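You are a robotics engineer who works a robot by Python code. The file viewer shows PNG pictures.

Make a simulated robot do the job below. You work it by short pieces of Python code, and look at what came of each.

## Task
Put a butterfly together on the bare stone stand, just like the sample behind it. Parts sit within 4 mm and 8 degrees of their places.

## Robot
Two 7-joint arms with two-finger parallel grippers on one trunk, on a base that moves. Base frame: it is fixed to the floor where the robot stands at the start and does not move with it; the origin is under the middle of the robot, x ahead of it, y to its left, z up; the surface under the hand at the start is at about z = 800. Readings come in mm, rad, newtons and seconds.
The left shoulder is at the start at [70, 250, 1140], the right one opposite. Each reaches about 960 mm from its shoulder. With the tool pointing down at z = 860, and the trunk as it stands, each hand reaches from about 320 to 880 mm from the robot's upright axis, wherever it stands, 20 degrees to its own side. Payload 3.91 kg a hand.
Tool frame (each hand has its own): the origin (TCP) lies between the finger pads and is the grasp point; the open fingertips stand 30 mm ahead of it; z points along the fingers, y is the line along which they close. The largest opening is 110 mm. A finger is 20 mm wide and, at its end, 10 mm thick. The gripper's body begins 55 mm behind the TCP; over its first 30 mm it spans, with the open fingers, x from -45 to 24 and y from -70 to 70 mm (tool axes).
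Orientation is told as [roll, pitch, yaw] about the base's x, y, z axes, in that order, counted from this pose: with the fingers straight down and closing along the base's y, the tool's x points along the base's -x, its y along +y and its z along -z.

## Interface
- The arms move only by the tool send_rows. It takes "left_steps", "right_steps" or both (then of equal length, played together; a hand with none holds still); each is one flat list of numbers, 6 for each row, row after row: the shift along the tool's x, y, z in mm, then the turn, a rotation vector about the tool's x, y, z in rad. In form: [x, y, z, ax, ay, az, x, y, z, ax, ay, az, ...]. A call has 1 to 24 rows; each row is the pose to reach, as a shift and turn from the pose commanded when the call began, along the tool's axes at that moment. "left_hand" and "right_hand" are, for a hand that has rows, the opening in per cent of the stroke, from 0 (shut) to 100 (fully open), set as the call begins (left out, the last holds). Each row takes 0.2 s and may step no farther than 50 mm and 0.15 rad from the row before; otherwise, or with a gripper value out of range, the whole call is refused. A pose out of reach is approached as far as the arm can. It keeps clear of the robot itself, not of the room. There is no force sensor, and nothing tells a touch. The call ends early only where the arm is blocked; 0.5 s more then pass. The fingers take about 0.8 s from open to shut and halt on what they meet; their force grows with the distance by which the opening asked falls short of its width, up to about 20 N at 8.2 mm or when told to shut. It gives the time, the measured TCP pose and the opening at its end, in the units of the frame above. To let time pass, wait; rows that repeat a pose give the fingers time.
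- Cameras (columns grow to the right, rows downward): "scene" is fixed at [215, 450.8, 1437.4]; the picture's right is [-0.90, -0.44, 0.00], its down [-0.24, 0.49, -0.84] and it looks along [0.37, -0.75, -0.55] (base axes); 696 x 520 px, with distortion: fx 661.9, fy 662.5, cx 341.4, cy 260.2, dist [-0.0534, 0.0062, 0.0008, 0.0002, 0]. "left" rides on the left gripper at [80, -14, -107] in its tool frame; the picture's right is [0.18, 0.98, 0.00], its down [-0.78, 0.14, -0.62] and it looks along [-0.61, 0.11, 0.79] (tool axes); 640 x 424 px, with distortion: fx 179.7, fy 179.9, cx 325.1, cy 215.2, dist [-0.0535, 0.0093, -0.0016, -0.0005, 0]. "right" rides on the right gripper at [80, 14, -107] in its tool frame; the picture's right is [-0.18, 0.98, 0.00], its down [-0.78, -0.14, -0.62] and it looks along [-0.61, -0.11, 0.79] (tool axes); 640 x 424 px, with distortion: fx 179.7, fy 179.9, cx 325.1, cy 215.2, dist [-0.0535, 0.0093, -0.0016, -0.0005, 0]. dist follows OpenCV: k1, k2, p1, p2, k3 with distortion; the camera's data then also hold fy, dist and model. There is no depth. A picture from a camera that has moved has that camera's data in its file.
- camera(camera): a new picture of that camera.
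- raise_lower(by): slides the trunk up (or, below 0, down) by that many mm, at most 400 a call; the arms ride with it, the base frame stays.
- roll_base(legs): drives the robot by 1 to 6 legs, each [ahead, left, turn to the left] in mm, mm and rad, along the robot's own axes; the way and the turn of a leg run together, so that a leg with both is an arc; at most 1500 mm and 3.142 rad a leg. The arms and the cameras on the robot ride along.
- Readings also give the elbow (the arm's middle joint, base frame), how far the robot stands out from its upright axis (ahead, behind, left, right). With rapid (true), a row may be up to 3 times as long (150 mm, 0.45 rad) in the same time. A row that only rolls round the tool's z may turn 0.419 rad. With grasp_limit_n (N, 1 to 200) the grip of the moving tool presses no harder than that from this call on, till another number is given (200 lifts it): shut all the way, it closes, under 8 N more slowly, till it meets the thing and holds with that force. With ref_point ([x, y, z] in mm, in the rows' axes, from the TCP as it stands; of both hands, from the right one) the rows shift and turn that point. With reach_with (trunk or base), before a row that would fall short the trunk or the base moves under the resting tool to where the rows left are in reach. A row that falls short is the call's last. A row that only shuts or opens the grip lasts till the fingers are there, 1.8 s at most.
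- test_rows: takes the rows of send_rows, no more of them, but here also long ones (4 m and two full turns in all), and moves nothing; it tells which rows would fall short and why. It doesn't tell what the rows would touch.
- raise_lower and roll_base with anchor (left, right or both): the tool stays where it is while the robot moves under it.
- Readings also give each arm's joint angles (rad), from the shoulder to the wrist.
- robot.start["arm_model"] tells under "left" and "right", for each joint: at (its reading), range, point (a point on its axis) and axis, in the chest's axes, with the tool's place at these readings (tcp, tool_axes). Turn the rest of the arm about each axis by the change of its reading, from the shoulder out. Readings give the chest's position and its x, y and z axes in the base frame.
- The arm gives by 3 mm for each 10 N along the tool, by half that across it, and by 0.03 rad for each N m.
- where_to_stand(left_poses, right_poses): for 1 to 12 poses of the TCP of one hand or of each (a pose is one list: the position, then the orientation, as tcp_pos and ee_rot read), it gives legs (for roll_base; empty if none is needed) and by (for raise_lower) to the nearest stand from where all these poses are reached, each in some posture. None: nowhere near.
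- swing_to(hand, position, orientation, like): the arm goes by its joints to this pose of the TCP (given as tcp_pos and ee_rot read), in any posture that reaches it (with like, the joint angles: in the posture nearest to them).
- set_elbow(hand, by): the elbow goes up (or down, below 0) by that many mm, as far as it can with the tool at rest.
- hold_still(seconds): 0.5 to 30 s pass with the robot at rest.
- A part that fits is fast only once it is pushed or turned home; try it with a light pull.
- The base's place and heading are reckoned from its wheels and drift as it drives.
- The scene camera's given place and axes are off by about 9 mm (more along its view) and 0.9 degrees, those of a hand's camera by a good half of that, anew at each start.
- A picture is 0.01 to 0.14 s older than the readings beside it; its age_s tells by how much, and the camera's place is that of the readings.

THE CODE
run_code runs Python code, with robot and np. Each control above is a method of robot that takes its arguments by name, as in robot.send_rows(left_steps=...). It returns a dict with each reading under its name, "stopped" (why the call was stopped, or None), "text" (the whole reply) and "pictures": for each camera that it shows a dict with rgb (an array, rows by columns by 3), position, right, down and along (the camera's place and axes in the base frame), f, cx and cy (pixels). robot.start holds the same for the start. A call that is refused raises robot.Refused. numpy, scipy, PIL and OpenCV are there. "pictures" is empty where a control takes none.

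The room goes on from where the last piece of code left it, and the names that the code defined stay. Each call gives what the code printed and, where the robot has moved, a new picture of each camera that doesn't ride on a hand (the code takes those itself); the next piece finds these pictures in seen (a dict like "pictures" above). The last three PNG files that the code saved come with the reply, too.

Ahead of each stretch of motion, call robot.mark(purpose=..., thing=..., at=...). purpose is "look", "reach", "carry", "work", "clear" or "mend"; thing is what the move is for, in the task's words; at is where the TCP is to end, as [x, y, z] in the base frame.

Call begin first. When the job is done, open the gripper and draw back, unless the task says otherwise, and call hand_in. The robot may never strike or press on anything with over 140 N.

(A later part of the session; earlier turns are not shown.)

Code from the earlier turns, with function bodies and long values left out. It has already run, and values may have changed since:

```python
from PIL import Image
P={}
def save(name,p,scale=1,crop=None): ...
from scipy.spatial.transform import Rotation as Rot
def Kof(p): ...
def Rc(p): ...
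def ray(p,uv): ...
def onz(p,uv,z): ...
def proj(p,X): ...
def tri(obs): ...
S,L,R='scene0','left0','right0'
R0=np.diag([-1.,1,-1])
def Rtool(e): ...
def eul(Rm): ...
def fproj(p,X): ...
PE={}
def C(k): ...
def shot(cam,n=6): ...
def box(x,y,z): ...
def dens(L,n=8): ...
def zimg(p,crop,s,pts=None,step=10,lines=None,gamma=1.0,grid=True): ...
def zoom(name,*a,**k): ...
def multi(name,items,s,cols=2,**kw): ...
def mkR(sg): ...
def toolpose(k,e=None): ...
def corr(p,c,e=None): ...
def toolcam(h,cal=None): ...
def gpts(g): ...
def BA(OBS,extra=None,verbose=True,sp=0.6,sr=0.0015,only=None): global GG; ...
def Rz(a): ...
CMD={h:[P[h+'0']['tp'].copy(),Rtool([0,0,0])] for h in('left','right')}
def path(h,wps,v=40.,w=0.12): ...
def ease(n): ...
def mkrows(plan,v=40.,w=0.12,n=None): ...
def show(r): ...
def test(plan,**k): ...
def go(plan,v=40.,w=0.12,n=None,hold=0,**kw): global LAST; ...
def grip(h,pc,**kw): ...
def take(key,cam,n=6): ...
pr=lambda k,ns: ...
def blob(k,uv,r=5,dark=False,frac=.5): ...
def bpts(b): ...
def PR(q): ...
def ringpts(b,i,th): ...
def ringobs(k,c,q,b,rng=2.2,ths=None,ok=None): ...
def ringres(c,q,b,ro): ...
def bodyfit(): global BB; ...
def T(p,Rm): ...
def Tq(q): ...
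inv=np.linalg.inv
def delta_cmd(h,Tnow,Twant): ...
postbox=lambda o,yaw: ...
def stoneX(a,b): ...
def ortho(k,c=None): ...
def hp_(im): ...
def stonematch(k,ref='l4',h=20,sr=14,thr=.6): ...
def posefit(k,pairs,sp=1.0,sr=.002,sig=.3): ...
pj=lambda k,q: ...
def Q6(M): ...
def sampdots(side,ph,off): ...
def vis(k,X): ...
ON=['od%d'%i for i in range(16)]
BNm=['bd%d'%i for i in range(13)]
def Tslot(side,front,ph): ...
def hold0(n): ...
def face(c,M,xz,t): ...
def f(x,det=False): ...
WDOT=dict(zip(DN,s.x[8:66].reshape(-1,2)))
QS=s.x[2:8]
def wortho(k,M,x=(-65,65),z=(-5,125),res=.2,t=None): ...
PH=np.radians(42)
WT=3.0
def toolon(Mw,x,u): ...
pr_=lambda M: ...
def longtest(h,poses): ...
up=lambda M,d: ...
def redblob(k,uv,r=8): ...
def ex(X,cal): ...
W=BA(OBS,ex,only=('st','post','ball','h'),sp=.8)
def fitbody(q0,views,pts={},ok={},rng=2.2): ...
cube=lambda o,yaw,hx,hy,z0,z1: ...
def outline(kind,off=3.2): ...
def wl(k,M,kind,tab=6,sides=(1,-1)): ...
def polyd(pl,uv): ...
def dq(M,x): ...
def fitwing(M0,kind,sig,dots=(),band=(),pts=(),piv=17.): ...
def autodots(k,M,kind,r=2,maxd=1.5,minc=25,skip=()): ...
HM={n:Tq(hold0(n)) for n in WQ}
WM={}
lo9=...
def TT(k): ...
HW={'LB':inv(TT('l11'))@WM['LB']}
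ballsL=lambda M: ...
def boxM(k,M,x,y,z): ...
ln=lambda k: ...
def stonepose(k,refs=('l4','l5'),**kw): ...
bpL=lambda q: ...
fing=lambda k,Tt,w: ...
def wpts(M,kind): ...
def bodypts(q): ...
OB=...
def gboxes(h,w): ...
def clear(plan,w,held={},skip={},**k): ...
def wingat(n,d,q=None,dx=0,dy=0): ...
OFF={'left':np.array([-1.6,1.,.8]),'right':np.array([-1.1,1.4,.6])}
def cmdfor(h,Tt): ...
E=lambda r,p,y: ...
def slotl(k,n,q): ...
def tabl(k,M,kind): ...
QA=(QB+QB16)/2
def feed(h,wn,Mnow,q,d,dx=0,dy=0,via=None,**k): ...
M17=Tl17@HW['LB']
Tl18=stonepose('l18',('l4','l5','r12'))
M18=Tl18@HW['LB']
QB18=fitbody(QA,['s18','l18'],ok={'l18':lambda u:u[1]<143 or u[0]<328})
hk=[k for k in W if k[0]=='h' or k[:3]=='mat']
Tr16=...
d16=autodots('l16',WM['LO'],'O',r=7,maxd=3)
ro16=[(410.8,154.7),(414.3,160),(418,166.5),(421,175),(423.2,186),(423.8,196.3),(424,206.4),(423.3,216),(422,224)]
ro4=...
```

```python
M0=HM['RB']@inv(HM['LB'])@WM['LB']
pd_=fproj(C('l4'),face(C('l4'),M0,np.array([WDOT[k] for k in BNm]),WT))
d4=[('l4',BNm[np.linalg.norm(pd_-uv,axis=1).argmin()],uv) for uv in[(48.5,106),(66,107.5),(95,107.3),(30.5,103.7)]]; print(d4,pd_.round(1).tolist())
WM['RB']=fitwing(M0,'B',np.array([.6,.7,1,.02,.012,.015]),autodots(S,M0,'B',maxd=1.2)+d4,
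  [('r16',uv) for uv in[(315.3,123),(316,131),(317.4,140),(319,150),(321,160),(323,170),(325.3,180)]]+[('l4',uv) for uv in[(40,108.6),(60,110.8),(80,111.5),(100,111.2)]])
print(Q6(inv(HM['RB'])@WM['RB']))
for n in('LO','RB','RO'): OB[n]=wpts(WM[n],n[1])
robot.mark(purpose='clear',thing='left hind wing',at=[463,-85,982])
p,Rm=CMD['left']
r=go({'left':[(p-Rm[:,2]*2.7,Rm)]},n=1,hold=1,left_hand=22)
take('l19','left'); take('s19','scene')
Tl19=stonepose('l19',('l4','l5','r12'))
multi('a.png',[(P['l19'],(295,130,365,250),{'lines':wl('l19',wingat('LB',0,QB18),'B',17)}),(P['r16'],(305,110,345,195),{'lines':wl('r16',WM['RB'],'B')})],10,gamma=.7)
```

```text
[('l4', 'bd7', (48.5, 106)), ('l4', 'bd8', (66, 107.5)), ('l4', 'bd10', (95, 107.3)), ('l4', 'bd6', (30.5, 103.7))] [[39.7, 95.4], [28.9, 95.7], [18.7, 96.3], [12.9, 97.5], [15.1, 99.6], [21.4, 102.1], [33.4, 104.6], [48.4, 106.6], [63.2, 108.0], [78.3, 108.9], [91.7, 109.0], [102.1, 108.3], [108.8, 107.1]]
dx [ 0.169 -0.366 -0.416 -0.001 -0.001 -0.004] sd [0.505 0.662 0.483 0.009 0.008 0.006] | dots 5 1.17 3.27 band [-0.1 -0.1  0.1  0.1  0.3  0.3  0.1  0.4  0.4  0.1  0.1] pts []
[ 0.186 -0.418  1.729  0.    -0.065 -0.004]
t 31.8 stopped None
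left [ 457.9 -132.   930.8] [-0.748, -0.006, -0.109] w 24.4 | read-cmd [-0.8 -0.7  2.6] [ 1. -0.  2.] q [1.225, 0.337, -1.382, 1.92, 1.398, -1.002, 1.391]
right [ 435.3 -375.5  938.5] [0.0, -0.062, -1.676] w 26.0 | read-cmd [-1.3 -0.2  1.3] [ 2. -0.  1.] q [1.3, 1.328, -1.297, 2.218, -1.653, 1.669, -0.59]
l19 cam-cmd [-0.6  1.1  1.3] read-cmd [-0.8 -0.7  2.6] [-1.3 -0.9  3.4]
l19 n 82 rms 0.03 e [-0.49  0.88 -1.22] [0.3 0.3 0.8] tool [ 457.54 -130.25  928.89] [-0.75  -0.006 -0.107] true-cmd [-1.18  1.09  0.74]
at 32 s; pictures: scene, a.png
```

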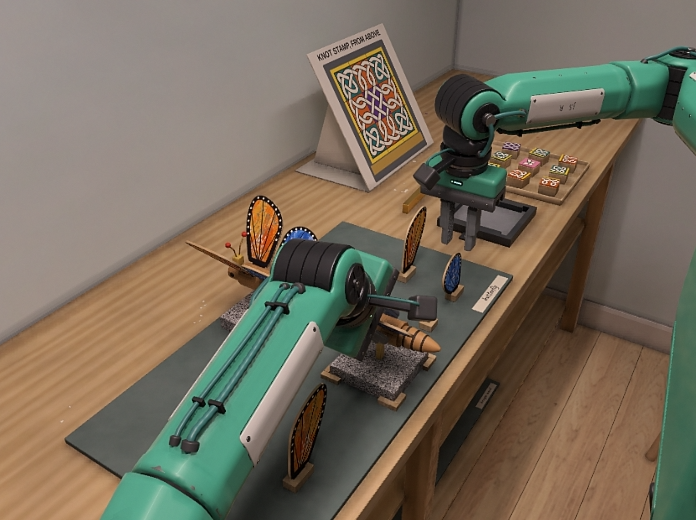

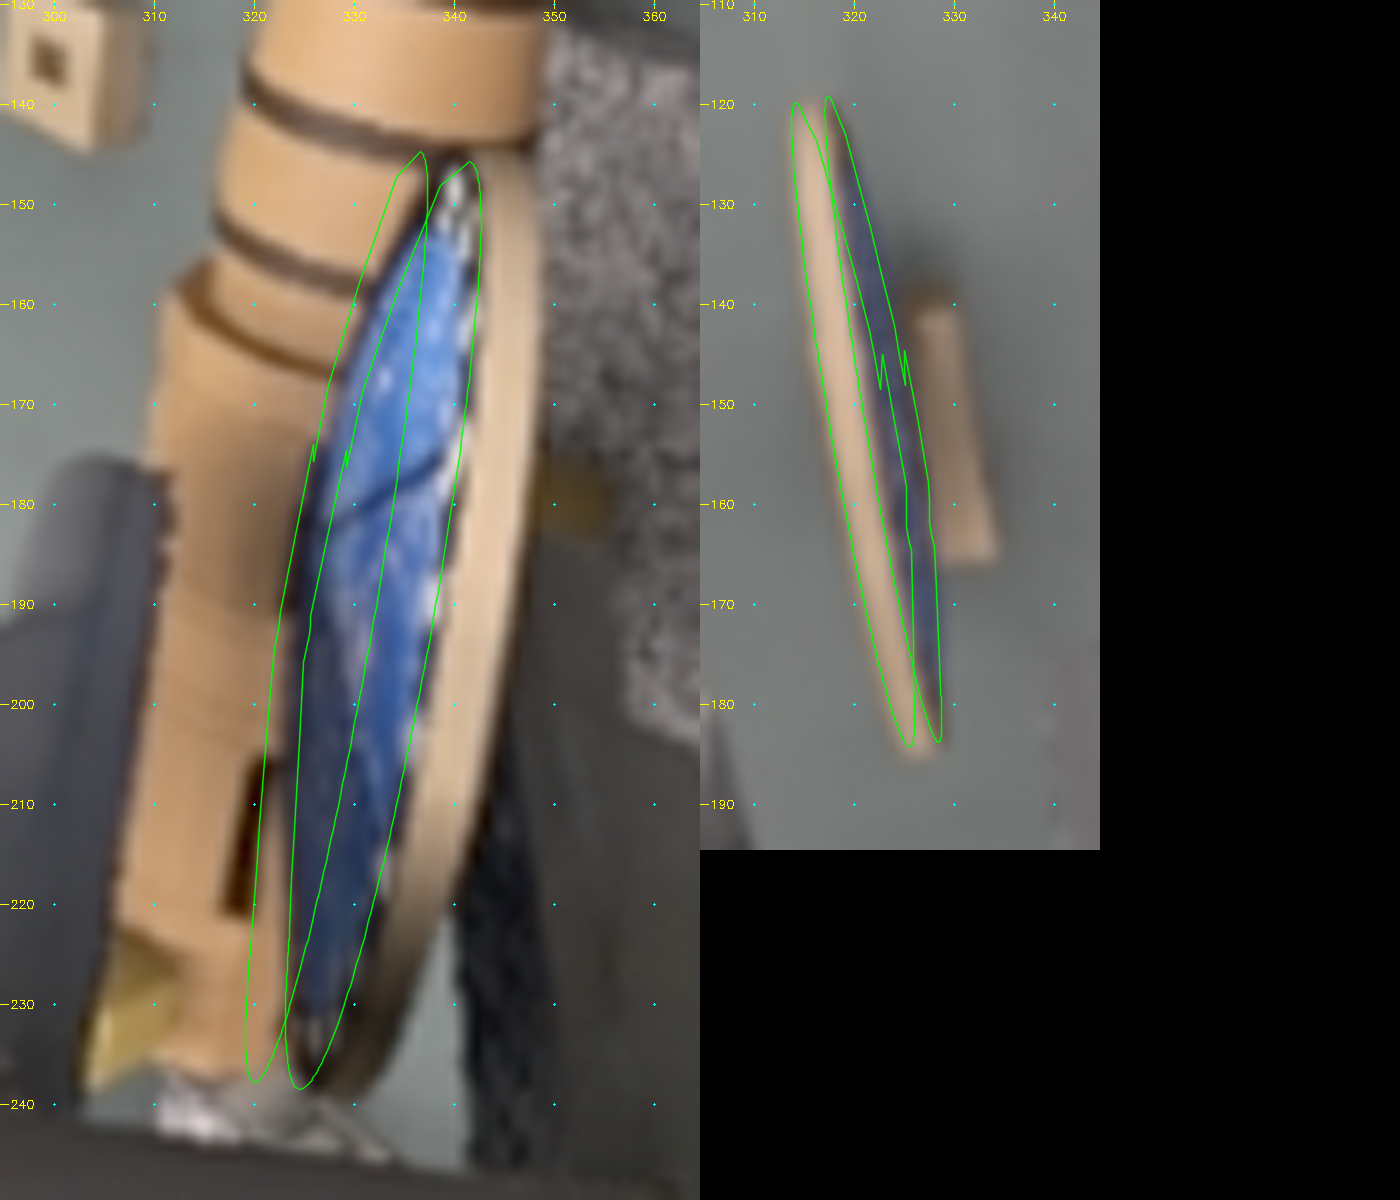

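```python
OB['LBin']=wpts(wingat('LB',0,QB18)@T([0,0,12],Rot.from_euler('x',-.047).as_matrix())@T([0,0,-12],np.eye(3)),'B')
p,Rm=CMD['left']; ax=Rm@Rot.from_euler('x',0).as_matrix()[:,2]
gLO=cmdfor('left',toolon(WM['LO'],2,75+78))
gr=delta_cmd('right',Tr16,toolon(WM['RB'],-2,62))
plan={'left':[(p-ax*30+Rm[:,1]*2,Rm),(p-ax*72+Rm[:,1]*3,Rm),([474,-25,1003],E(-22,2,-48)),([481,22,985],E(-3,3.5,-88)),gLO],
      'right':[gr]}
clear(plan,{'left':24,'right':26}); test(plan)
```

```text
left 19 {'body': (15, 0), 'LO': (14, 18), 'LBin': (8, 0)}
right 19 {'RB': (11, 18), 'RO': (23, 18), 'body': (77, 18)}
{'left': 19, 'right': 19}
every row is in reach
at 32 s; pictures: scene
```

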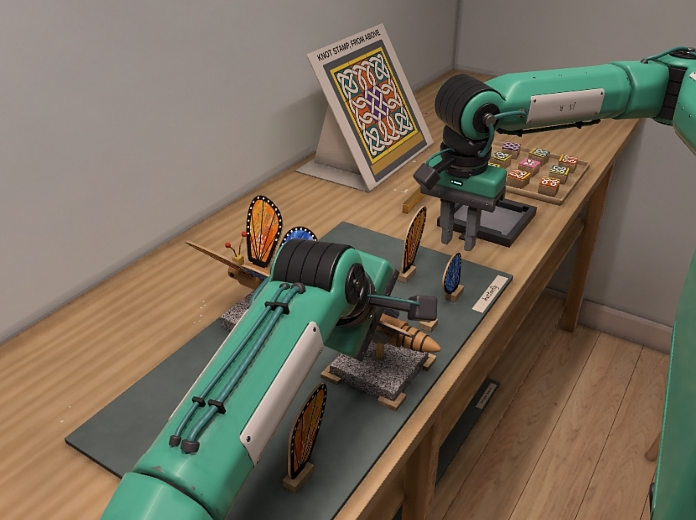

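```python
OFF['left']=np.array([-1.8,1.2,.6])
plan['left']=plan['left'][:-1]+[cmdfor('left',toolon(WM['LO'],2,75+70)),cmdfor('left',toolon(WM['LO'],2,75))]
clear(plan,{'left':24,'right':26},w=None) if 0 else clear(plan,{'left':24,'right':26})
robot.mark(purpose='reach',thing='right hind wing (right hand) and left fore wing (left hand)',at=[434,-381,866])
r=go(plan,hold=1)
take('l20','left'); take('r20','right'); take('s20','scene')
multi('a.png',[(P['l20'],(290,130,370,255),{'pts':vis('l20',np.array([W[k] for k in hk])),'lines':wl('l20',WM['LO'],'O',17)}),(P['r20'],(285,130,365,255),{'pts':vis('r20',np.array([W[k] for k in hk])),'lines':wl('r20',WM['RB'],'B',17)})],10,gamma=.7)
```

```text
left 21 {'body': (15, 0), 'LO': (10, 20), 'LBin': (8, 0)}
right 21 {'RB': (11, 20), 'RO': (23, 20), 'body': (77, 20)}
t 36.5 stopped None
left [480.8  31.5 879. ] [-0.012, 0.064, -1.681] w 24.4 | read-cmd [-1.1  0.8  1. ] [2. 5. 4.] q [1.401, 0.405, -1.576, 1.923, 1.398, -1.62, -0.161]
right [ 435.9 -378.6  864. ] [0.0, -0.065, -1.681] w 26.0 | read-cmd [-0.7  0.7 -0. ] [4. 0. 2.] q [1.185, 1.321, -1.401, 2.187, -1.805, 1.513, -0.59]
l20 cam-cmd [-3.5  1.4 -1.1] read-cmd [-1.1  0.8  1. ] [0.7 4.8 4.2]
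r20 cam-cmd [-1.4  0.8  1.3] read-cmd [-0.7  0.7 -0. ] [ 5.2  1.1 -1.1]
at 37 s; pictures: scene, a.png
```

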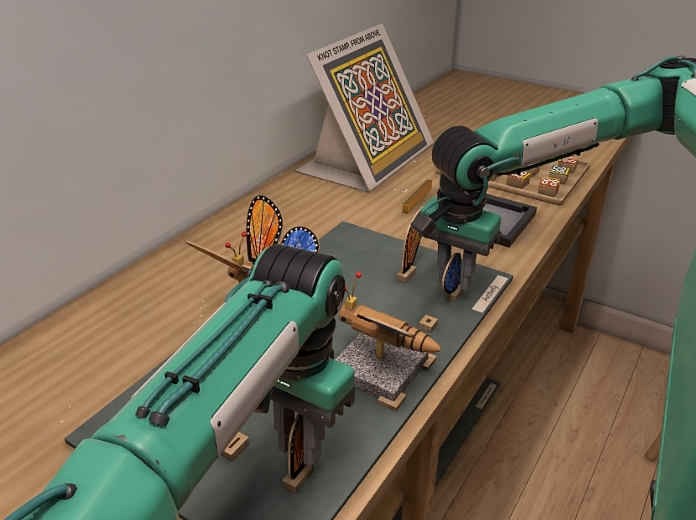

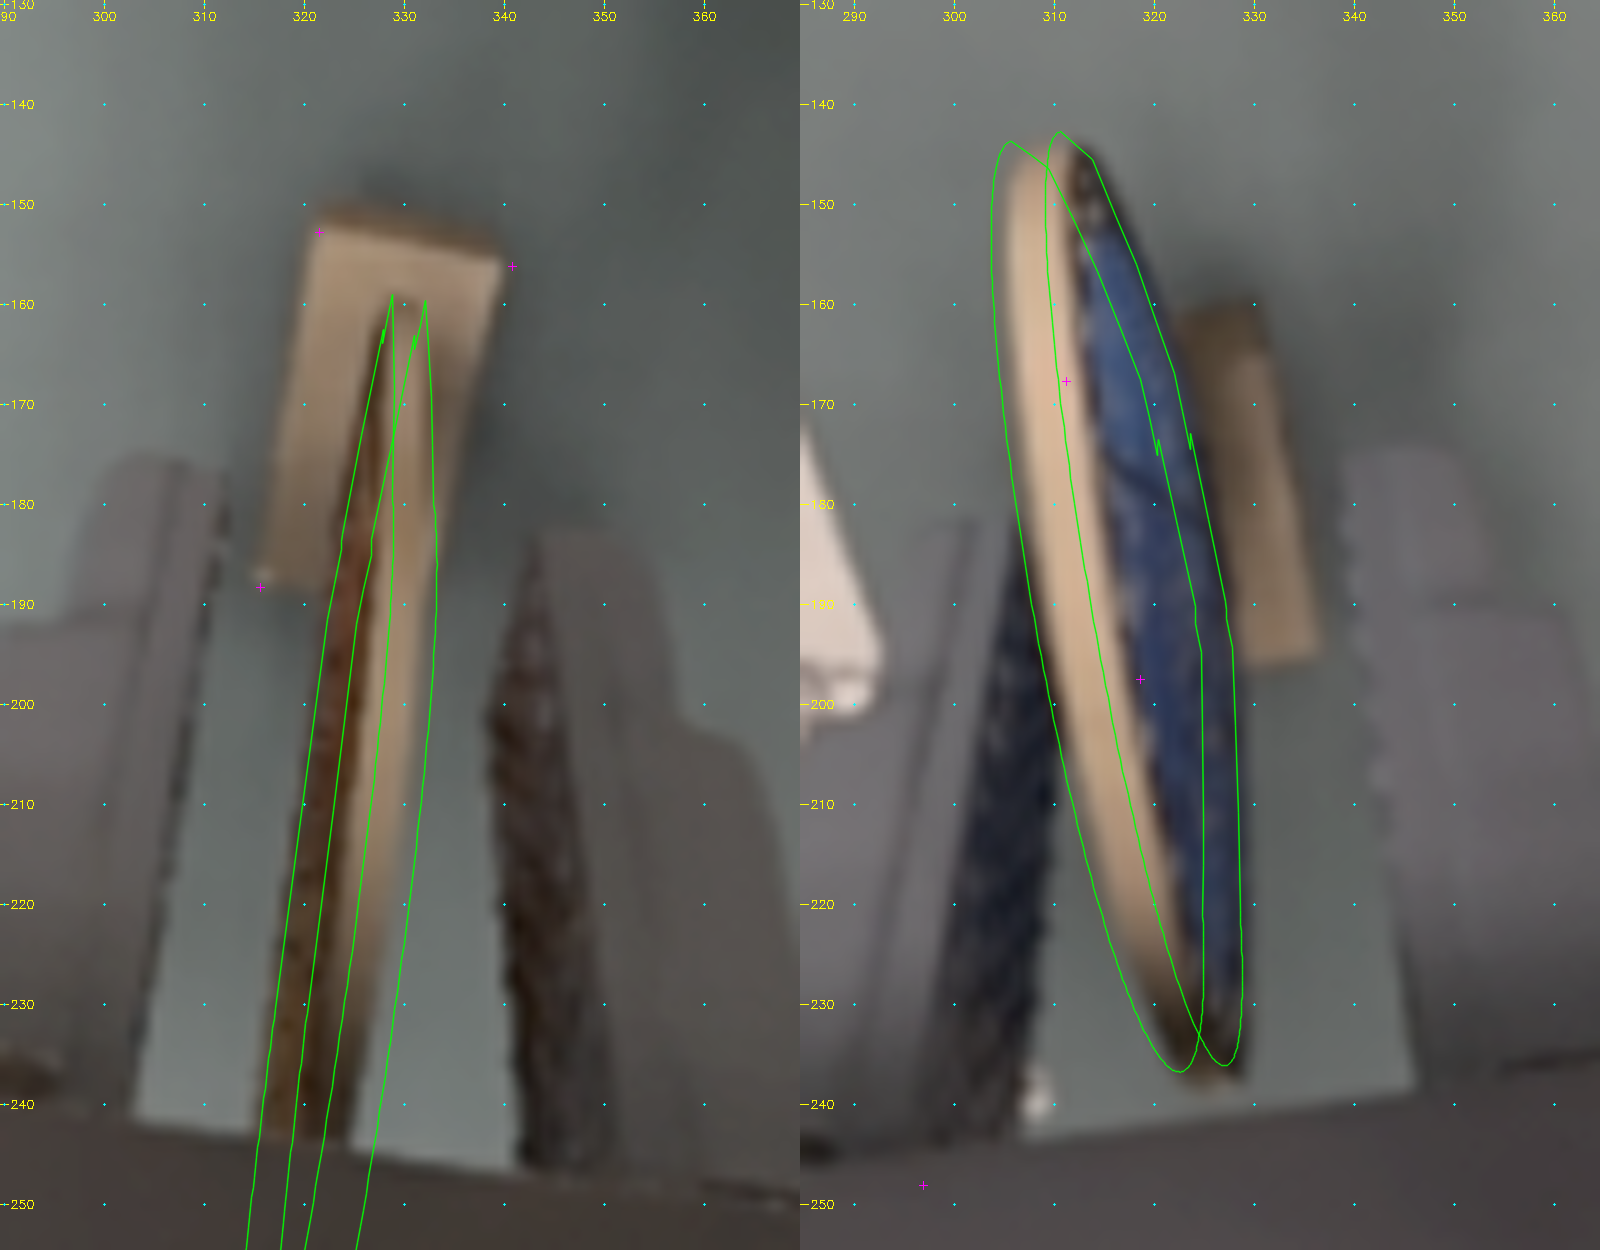

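```python
Tl20=posefit('l20',[(W['hLO_NL'],(320.6,152.2)),(W['hLO_FL'],(340,155.6)),(W['hLO_NR'],(315,187.8))])
HW['LO']=inv(Tl20)@WM['LO']
# right: the same view of the blue wing as the left hand had, mirrored; use its edge
P['rt']=dict(P['r20'],tp=np.zeros(3),tR=np.eye(3)); P['lt']=dict(P['l20'],tp=np.zeros(3),tR=np.eye(3))
PE['r20']=np.array([-.3,.9,-.3,0,0,0]); HW['RB']=inv(TT('r20'))@WM['RB']
TR0=T([0,0,0],R0)
print(Q6(TR0@HW['LO']),Q6(TR0@HW['RB']))
r=go({h:[tuple(CMD[h])] for h in CMD},n=1,left_hand=0,right_hand=0)
take('l21','left'); take('r21','right'); take('s21','scene')
P['rt']['rgb']=P['r21']['rgb']; P['lt']['rgb']=P['l21']['rgb']
multi('a.png',[(P['l21'],(290,130,370,255),{'lines':wl('lt',HW['LO'],'O',17)}),(P['r21'],(285,130,365,255),{'lines':wl('rt',HW['RB'],'B',17)})],10,gamma=.7)
QB=fitbody(QB18,['s21'],{'s21':{}} if 0 else {})
multi('b.png',[(P['s21'],(335,262,445,360),{'lines':wl('s21',wingat('LB',0,QB),'B',17)})],12,cols=1,gamma=.7)
```

```text
l20 n 3 rms 0.04 e [ 0.7  -0.4   0.12] [-0.1 -0.1 -0.3] tool [480.32  31.43 878.03] [-0.011  0.063 -1.681] true-cmd [-1.6   0.68  0.07]
[ -2.514   0.117 -74.505   0.005  -0.     -0.004] [  2.109  -0.438 -60.68    0.002  -0.002   0.002]
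t 37.1 stopped None
left [480.7  31.3 879. ] [-0.006, 0.069, -1.68] w 2.5 | read-cmd [-1.2  0.6  1. ] [ 6. -1.  5.] q [1.403, 0.401, -1.58, 1.925, 1.393, -1.623, -0.155]
right [ 436.2 -378.6  864. ] [-0.002, -0.062, -1.68] w 2.6 | read-cmd [-0.4  0.7 -0. ] [7. 2. 3.] q [1.185, 1.321, -1.4, 2.183, -1.801, 1.511, -0.592]
l21 cam-cmd [-2.3  2.3  1.2] read-cmd [-1.2  0.6  1. ] [ 7.7 -2.6  5. ]
r21 cam-cmd [-1.2  0.9  1.2] read-cmd [-0.4  0.7 -0. ] [ 6.8  2.8 -1.2]
body [ 473.202 -174.683  882.756   -0.011   -0.002   -0.117] {'s21': (33, 0.01, 0.19)}
at 37 s; pictures: scene, a.png, b.png
```

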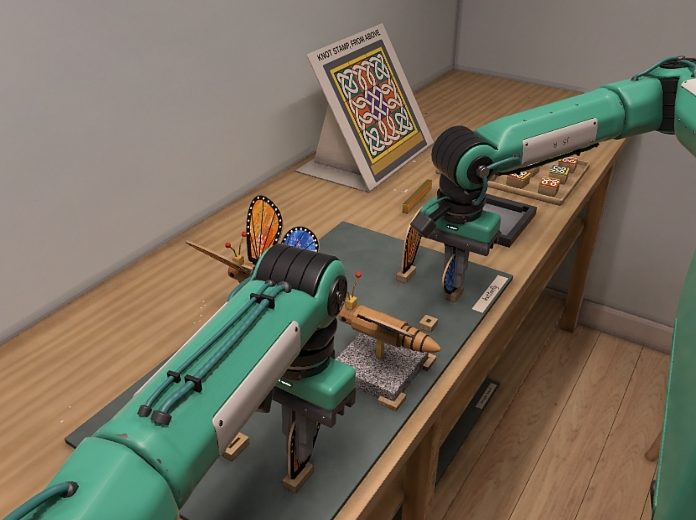

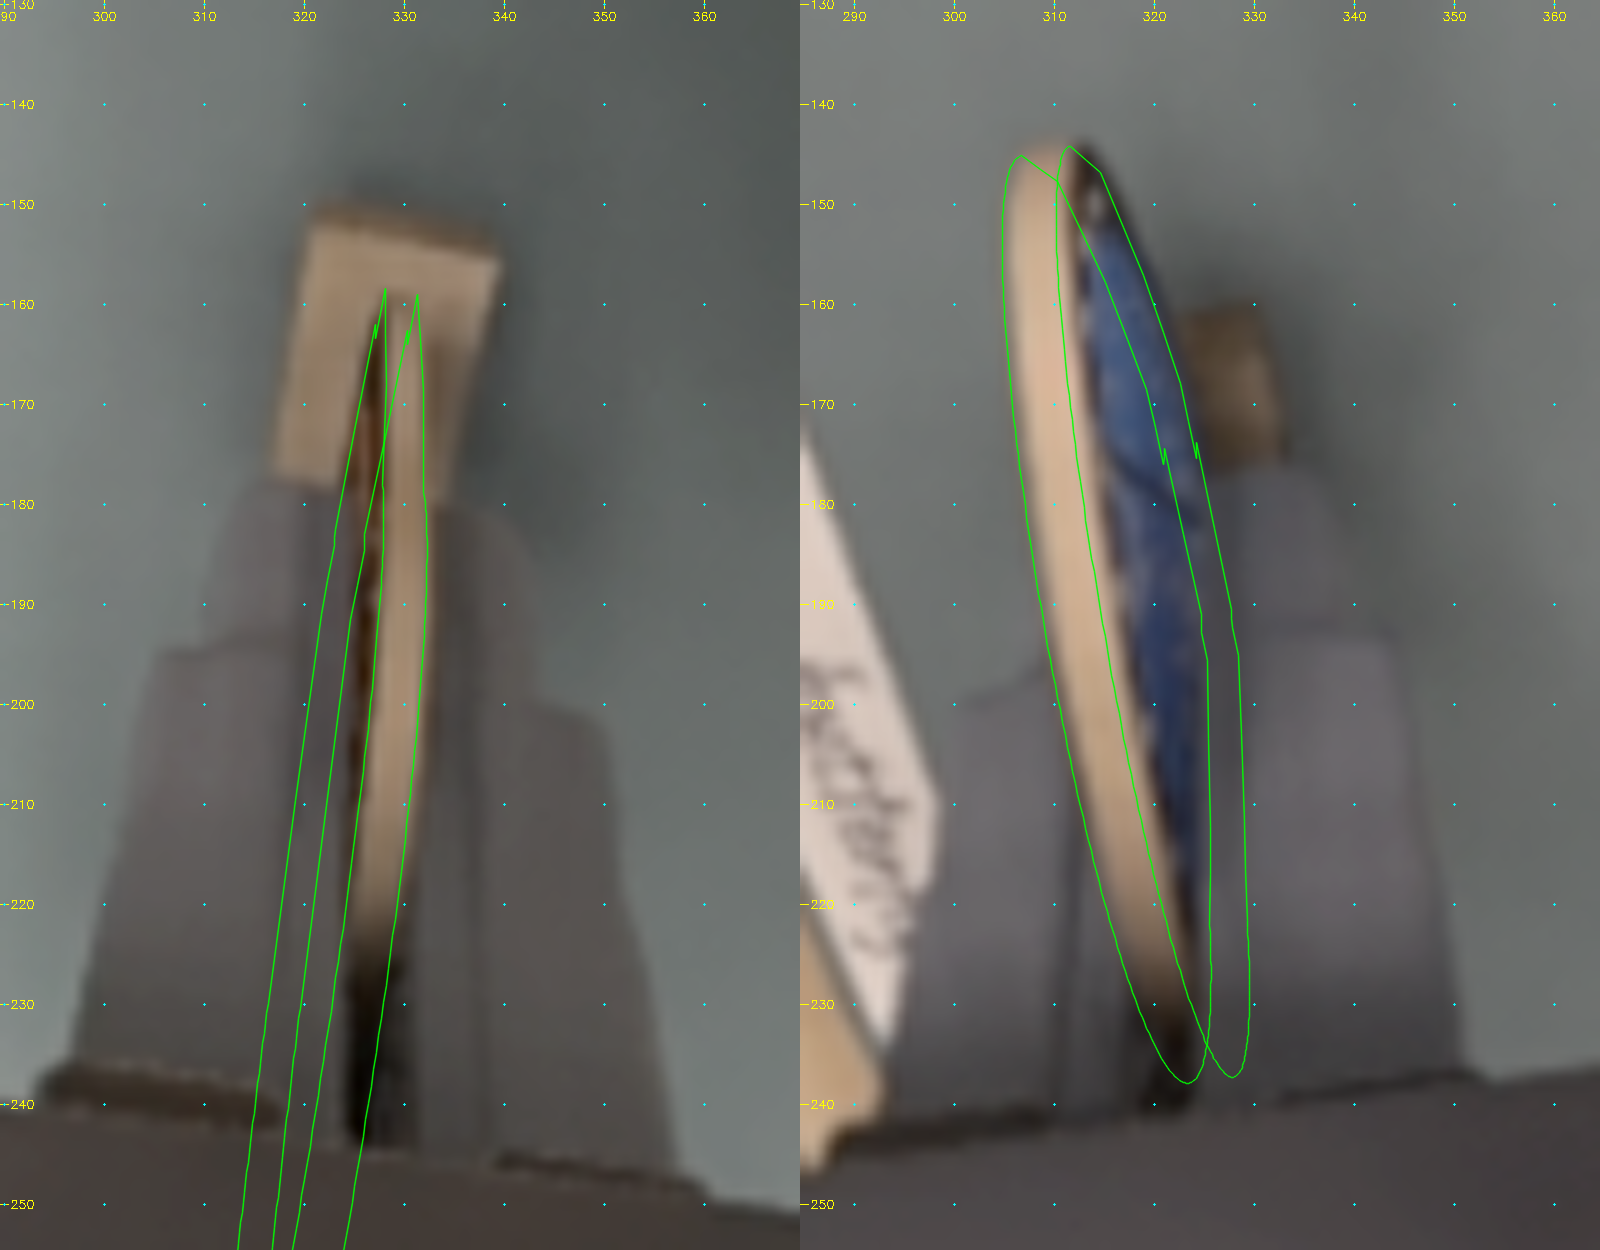

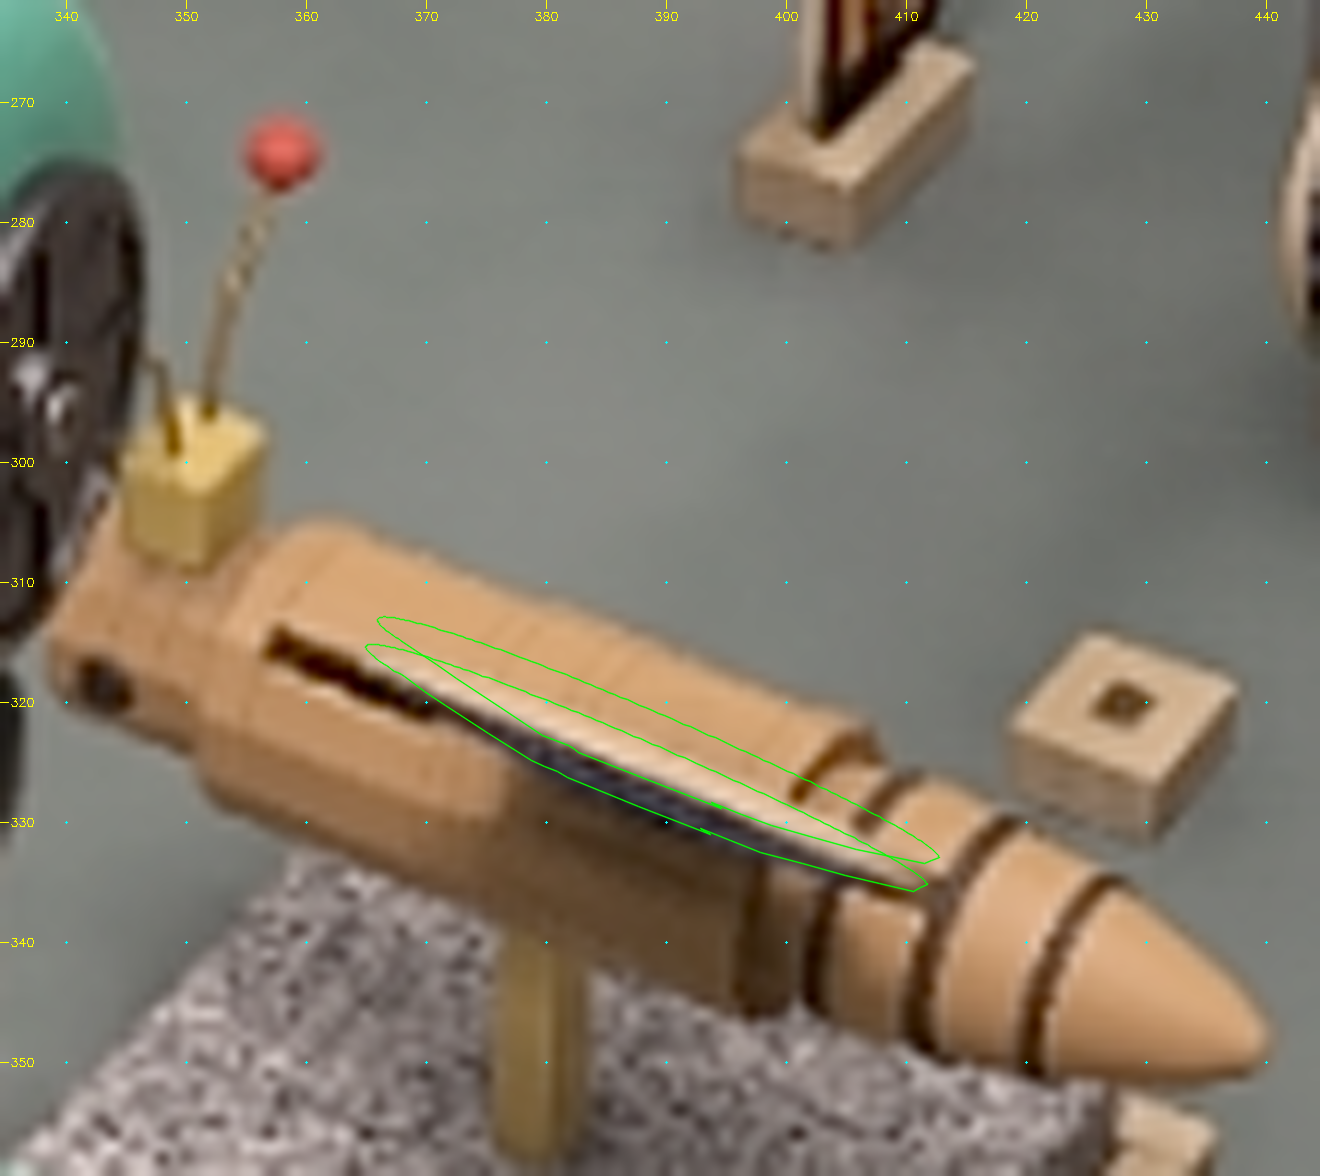

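```python
def flat(H,x=0):
    q=Q6(TR0@H); return inv(TR0)@Tq(np.array([q[0],0,q[2],0,q[4],0]))@T([x,0,0],np.eye(3))
HW['RB']=flat(HW['RB'],0); HW['LO']=flat(HW['LO'],0)
OB.pop('LO'); OB.pop('RB')
pl,Rl=CMD['left']; p,Rm=CMD['right']
OFF['right']=np.array([-1.3,1.4,.8])
plan={'left':[(pl+[0,-.5,14],Rl),(pl+[0,-1,50],Rl),([486,10,985],E(-8,2,-72)),([494,-45,1012],E(-30,0,-30)),cmdfor('left',wingat('LO',48)@inv(HW['LO']))],
'right':[(p+[0,.5,14],Rm),(p+[0,1,50],Rm),([437,-352,972],E(8,-2,-72)),([442,-285,992],E(32,0,-26)),cmdfor('right',wingat('RB',45)@inv(HW['RB'])),cmdfor('right',wingat('RB',19)@inv(HW['RB']))]}
clear(plan,{'left':3,'right':3},{'left':'LO','right':'RB'}); test(plan)
```

```text
left 19 {'LBin': (25, 18), 'w-LBin': (8, 18), 'w-body': (26, 18), 'body': (40, 18), 'w-sample': (76, 18), 'sample': (99, 18)}
right 19 {'body': (33, 18), 'RO': (23, 0), 'w-RO': (84, 4), 'w-body': (7, 18), 'w-LBin': (24, 18), 'LBin': (49, 18)}
{'left': 19, 'right': 19}
every row is in reach
at 37 s; pictures: scene
```

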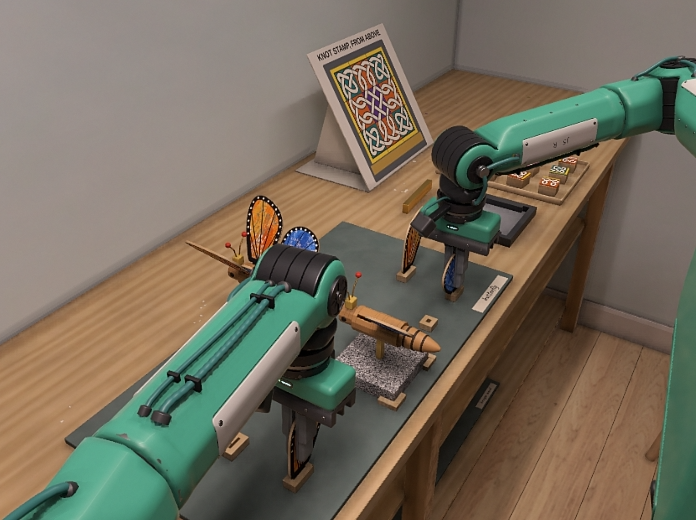

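```python
robot.mark(purpose='carry',thing='right hind wing (right hand) and left fore wing (left hand)',at=[448,-213,929])
r=go(plan,hold=1)
take('l22','left'); take('r22','right'); take('s22','scene')
save('a.png',P['l22'],2); save('b.png',P['r22'],2)
```

```text
t 41.4 stopped None
left [503.9 -96.4 973.1] [-0.745, -0.002, -0.119] w 2.5 | read-cmd [-1.  -0.5  0.7] [-1.  0. -1.] q [1.279, 0.396, -1.295, 1.852, 1.573, -1.079, 1.244]
right [ 446.5 -226.4  944.5] [0.723, 0.0, -0.122] w 2.6 | read-cmd [-1.8 -0.4  2.8] [ 1.  1. -6.] q [1.141, 1.3, -1.258, 2.231, -1.299, 0.955, -2.246]
l22 cam-cmd [-2.3 -0.5 -0.4] read-cmd [-1.  -0.5  0.7] [ 0.2  2.8 -1.2]
r22 cam-cmd [-2.1 -0.8  0.6] read-cmd [-1.8 -0.4  2.8] [-0.   2.7 -4. ]
at 41 s; pictures: scene, a.png, b.png
```

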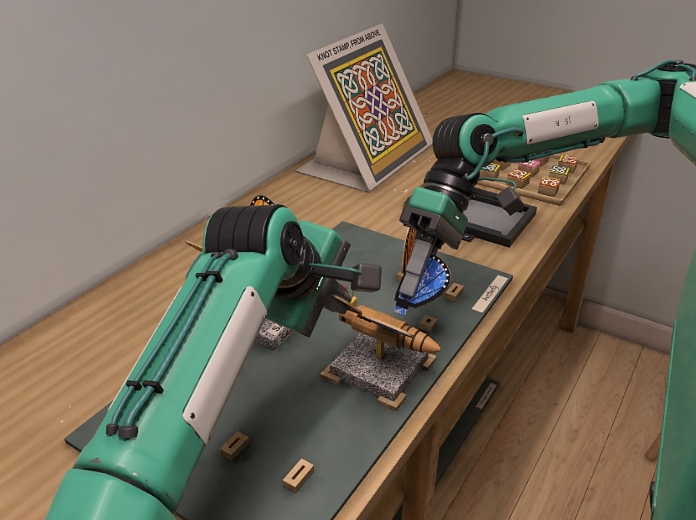

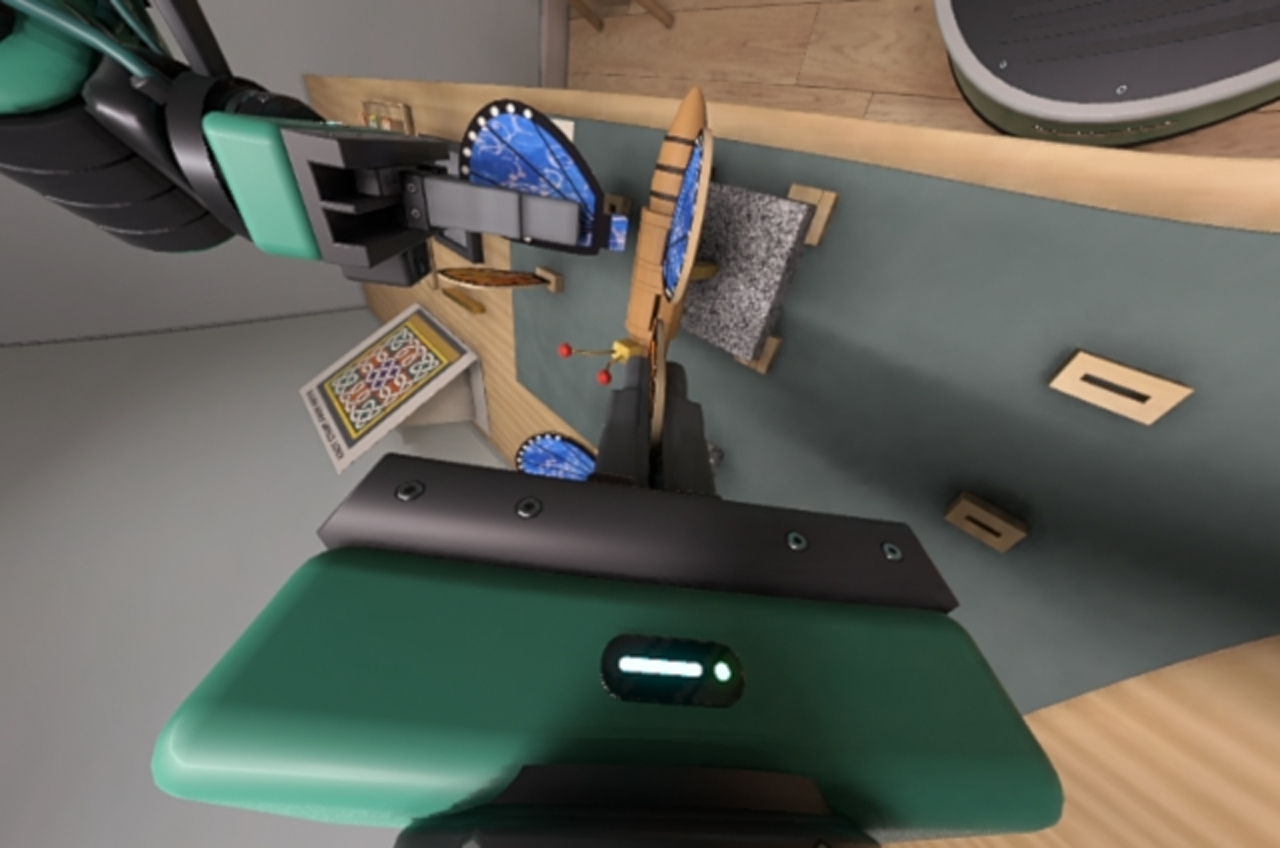

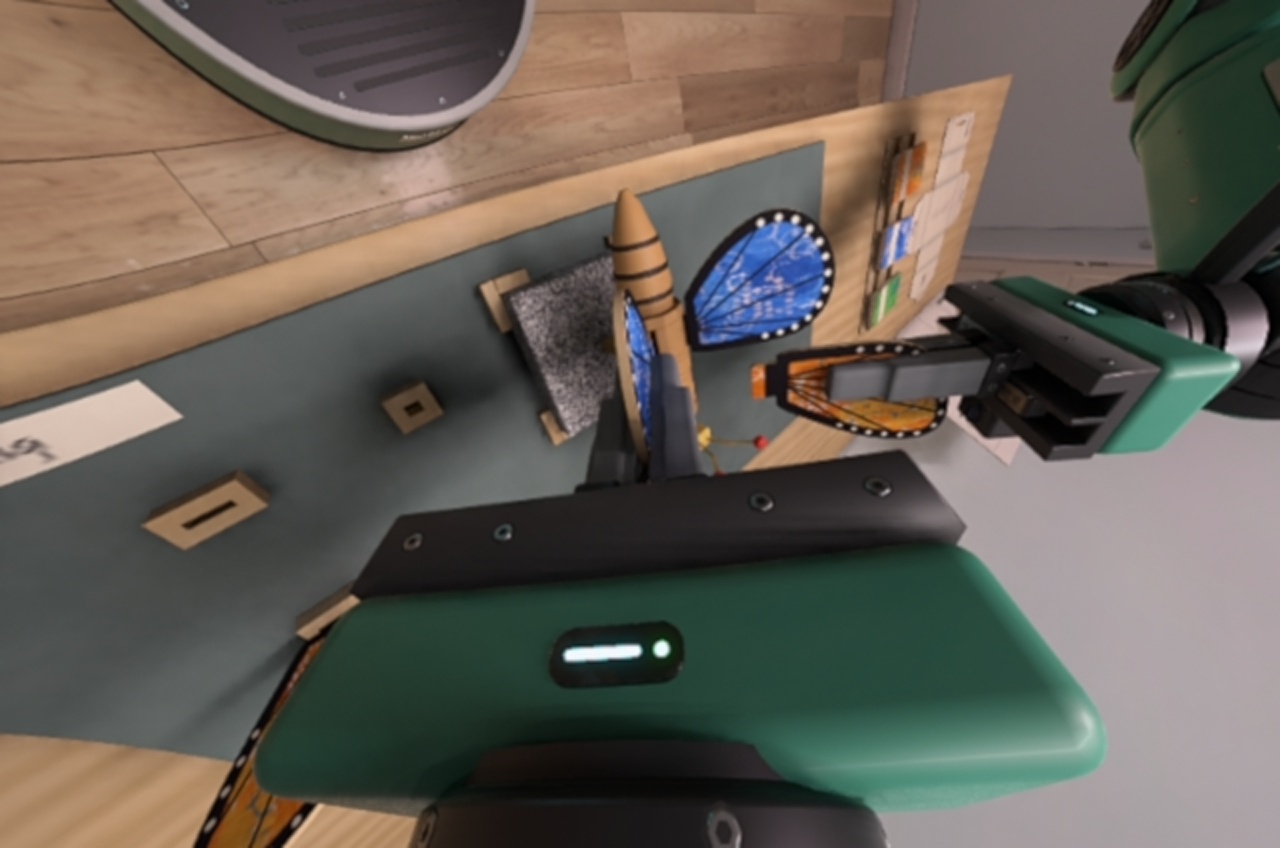

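```python
Tl22=stonepose('l22',('l4','l5','r12')); Tr22=stonepose('r22',('l4','l5','r9'))
QB=fitbody(QB,['s22','l22','r22'],ok={'l22':lambda u:u[0]<338,'r22':lambda u:u[0]>319 or u[1]<140})
M=Tr22@HW['RB']; SG=np.array([1.5,.5,1.5,.004,.02,.004])
dd=autodots('l22',M,'B',r=3,maxd=2.5,skip=BNm[:6],minc=60)+autodots('s22',M,'B',skip=BNm[:6],minc=60); print([(k,n) for k,n,_ in dd])
MRB=fitwing(M,'B',SG,dd,piv=40)
print('RB in slot',Q6(inv(wingat('RB',0))@MRB),'in hand',Q6(TR0@inv(Tr22)@MRB))
M=Tl22@HW['LO']; dd=autodots('r22',M,'O',r=3,maxd=2.5,skip=ON[4:9],minc=60); print([n for k,n,_ in dd])
MLO=fitwing(M,'O',SG,dd,piv=40); print('LO in slot',Q6(inv(wingat('LO',0))@MLO),'in hand',Q6(TR0@inv(Tl22)@MLO))
M=wingat('LB',0)@T([0,0,12],Rot.from_euler('x',-.04).as_matrix())@T([0,0,-12],np.eye(3)); dd=autodots('r22',M,'B',r=3,maxd=3.5,minc=60); print(len(dd))
MLB=fitwing(M,'B',np.array([.5,.3,2,.02,.04,.01]),dd,[('s21',uv) for uv in[(372,317.8),(380,321),(390,325.5),(400,330)]],piv=12); print('LB in slot',Q6(inv(wingat('LB',0))@MLB))
multi('a.png',[(P['l22'],(225,40,360,135),{'lines':wl('l22',MRB,'B',4.7,(1,))+slotl('l22','RB',QB)}),(P['r22'],(335,98,480,225),{'s':7,'lines':wl('r22',MLO,'O',4.7,(-1,))+wl('r22',MLB,'B',17,(-1,))})],7,gamma=.7)
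multi('b.png',[(P['r22'],(300,135,345,195)),(P['r22'],(300,135,345,195),{'lines':slotl('r22','RB',QB)+tabl('r22',MRB,'B')})],18,gamma=.7)
multi('c.png',[(P['s22'],(380,285,430,335)),(P['s22'],(380,285,430,335),{'lines':slotl('s22','RB',QB)+tabl('s22',MRB,'B')})],18,gamma=.7)
```

```text
l22 n 116 rms 0.04 e [-0.34  1.55  1.04] [0.3 0.2 1.3] tool [502.91 -94.84 973.56] [-0.744  0.001 -0.117] true-cmd [-2.01  1.05  1.2 ]
r22 n 123 rms 0.04 e [ 0.02  0.23 -0.82] [ 0.1 -0.6 -0.4] tool [ 446.41 -226.38  942.57] [ 0.722  0.001 -0.121] true-cmd [-1.92 -0.35  0.87]
body [ 473.289 -174.427  882.865   -0.011   -0.006   -0.114] {'s22': (34, 0.0, 0.28), 'l22': (15, 0.0, 0.1), 'r22': (30, -0.01, 0.07)}
[('l22', 'bd6'), ('l22', 'bd7'), ('l22', 'bd8'), ('l22', 'bd9'), ('l22', 'bd10'), ('l22', 'bd11'), ('l22', 'bd12'), ('s22', 'bd6'), ('s22', 'bd7'), ('s22', 'bd8'), ('s22', 'bd9'), ('s22', 'bd10'), ('s22', 'bd11'), ('s22', 'bd12')]
dx [ 0.383 -0.306 -1.726  0.001  0.002  0.   ] sd [0.239 0.428 0.245 0.004 0.006 0.004] | dots 14 0.08 0.2 band [] pts []
RB in slot [-0.087 -1.78  18.628  0.001  0.001 -0.009] in hand [  2.412  -0.273 -62.405   0.001   0.      0.   ]
['od0', 'od1', 'od2', 'od3', 'od9', 'od10', 'od11', 'od12', 'od13', 'od14', 'od15']
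dx [ 0.782 -0.053 -1.772  0.    -0.011 -0.001] sd [0.382 0.446 0.277 0.004 0.004 0.004] | dots 11 0.1 0.36 band [] pts []
LO in slot [ 1.039 -0.695 46.206  0.    -0.003  0.001] in hand [ -1.301  -0.047 -76.274   0.     -0.011  -0.001]
13
dx [-0.007 -0.009 -0.03   0.005 -0.011 -0.006] sd [0.246 0.291 0.129 0.005 0.004 0.008] | dots 13 0.11 0.63 band [-0.3 -0.2  0.1  0.2] pts []
LB in slot [ 0.126 -0.429 -0.022 -0.035 -0.011 -0.005]
at 41 s; pictures: b.png, c.png
```

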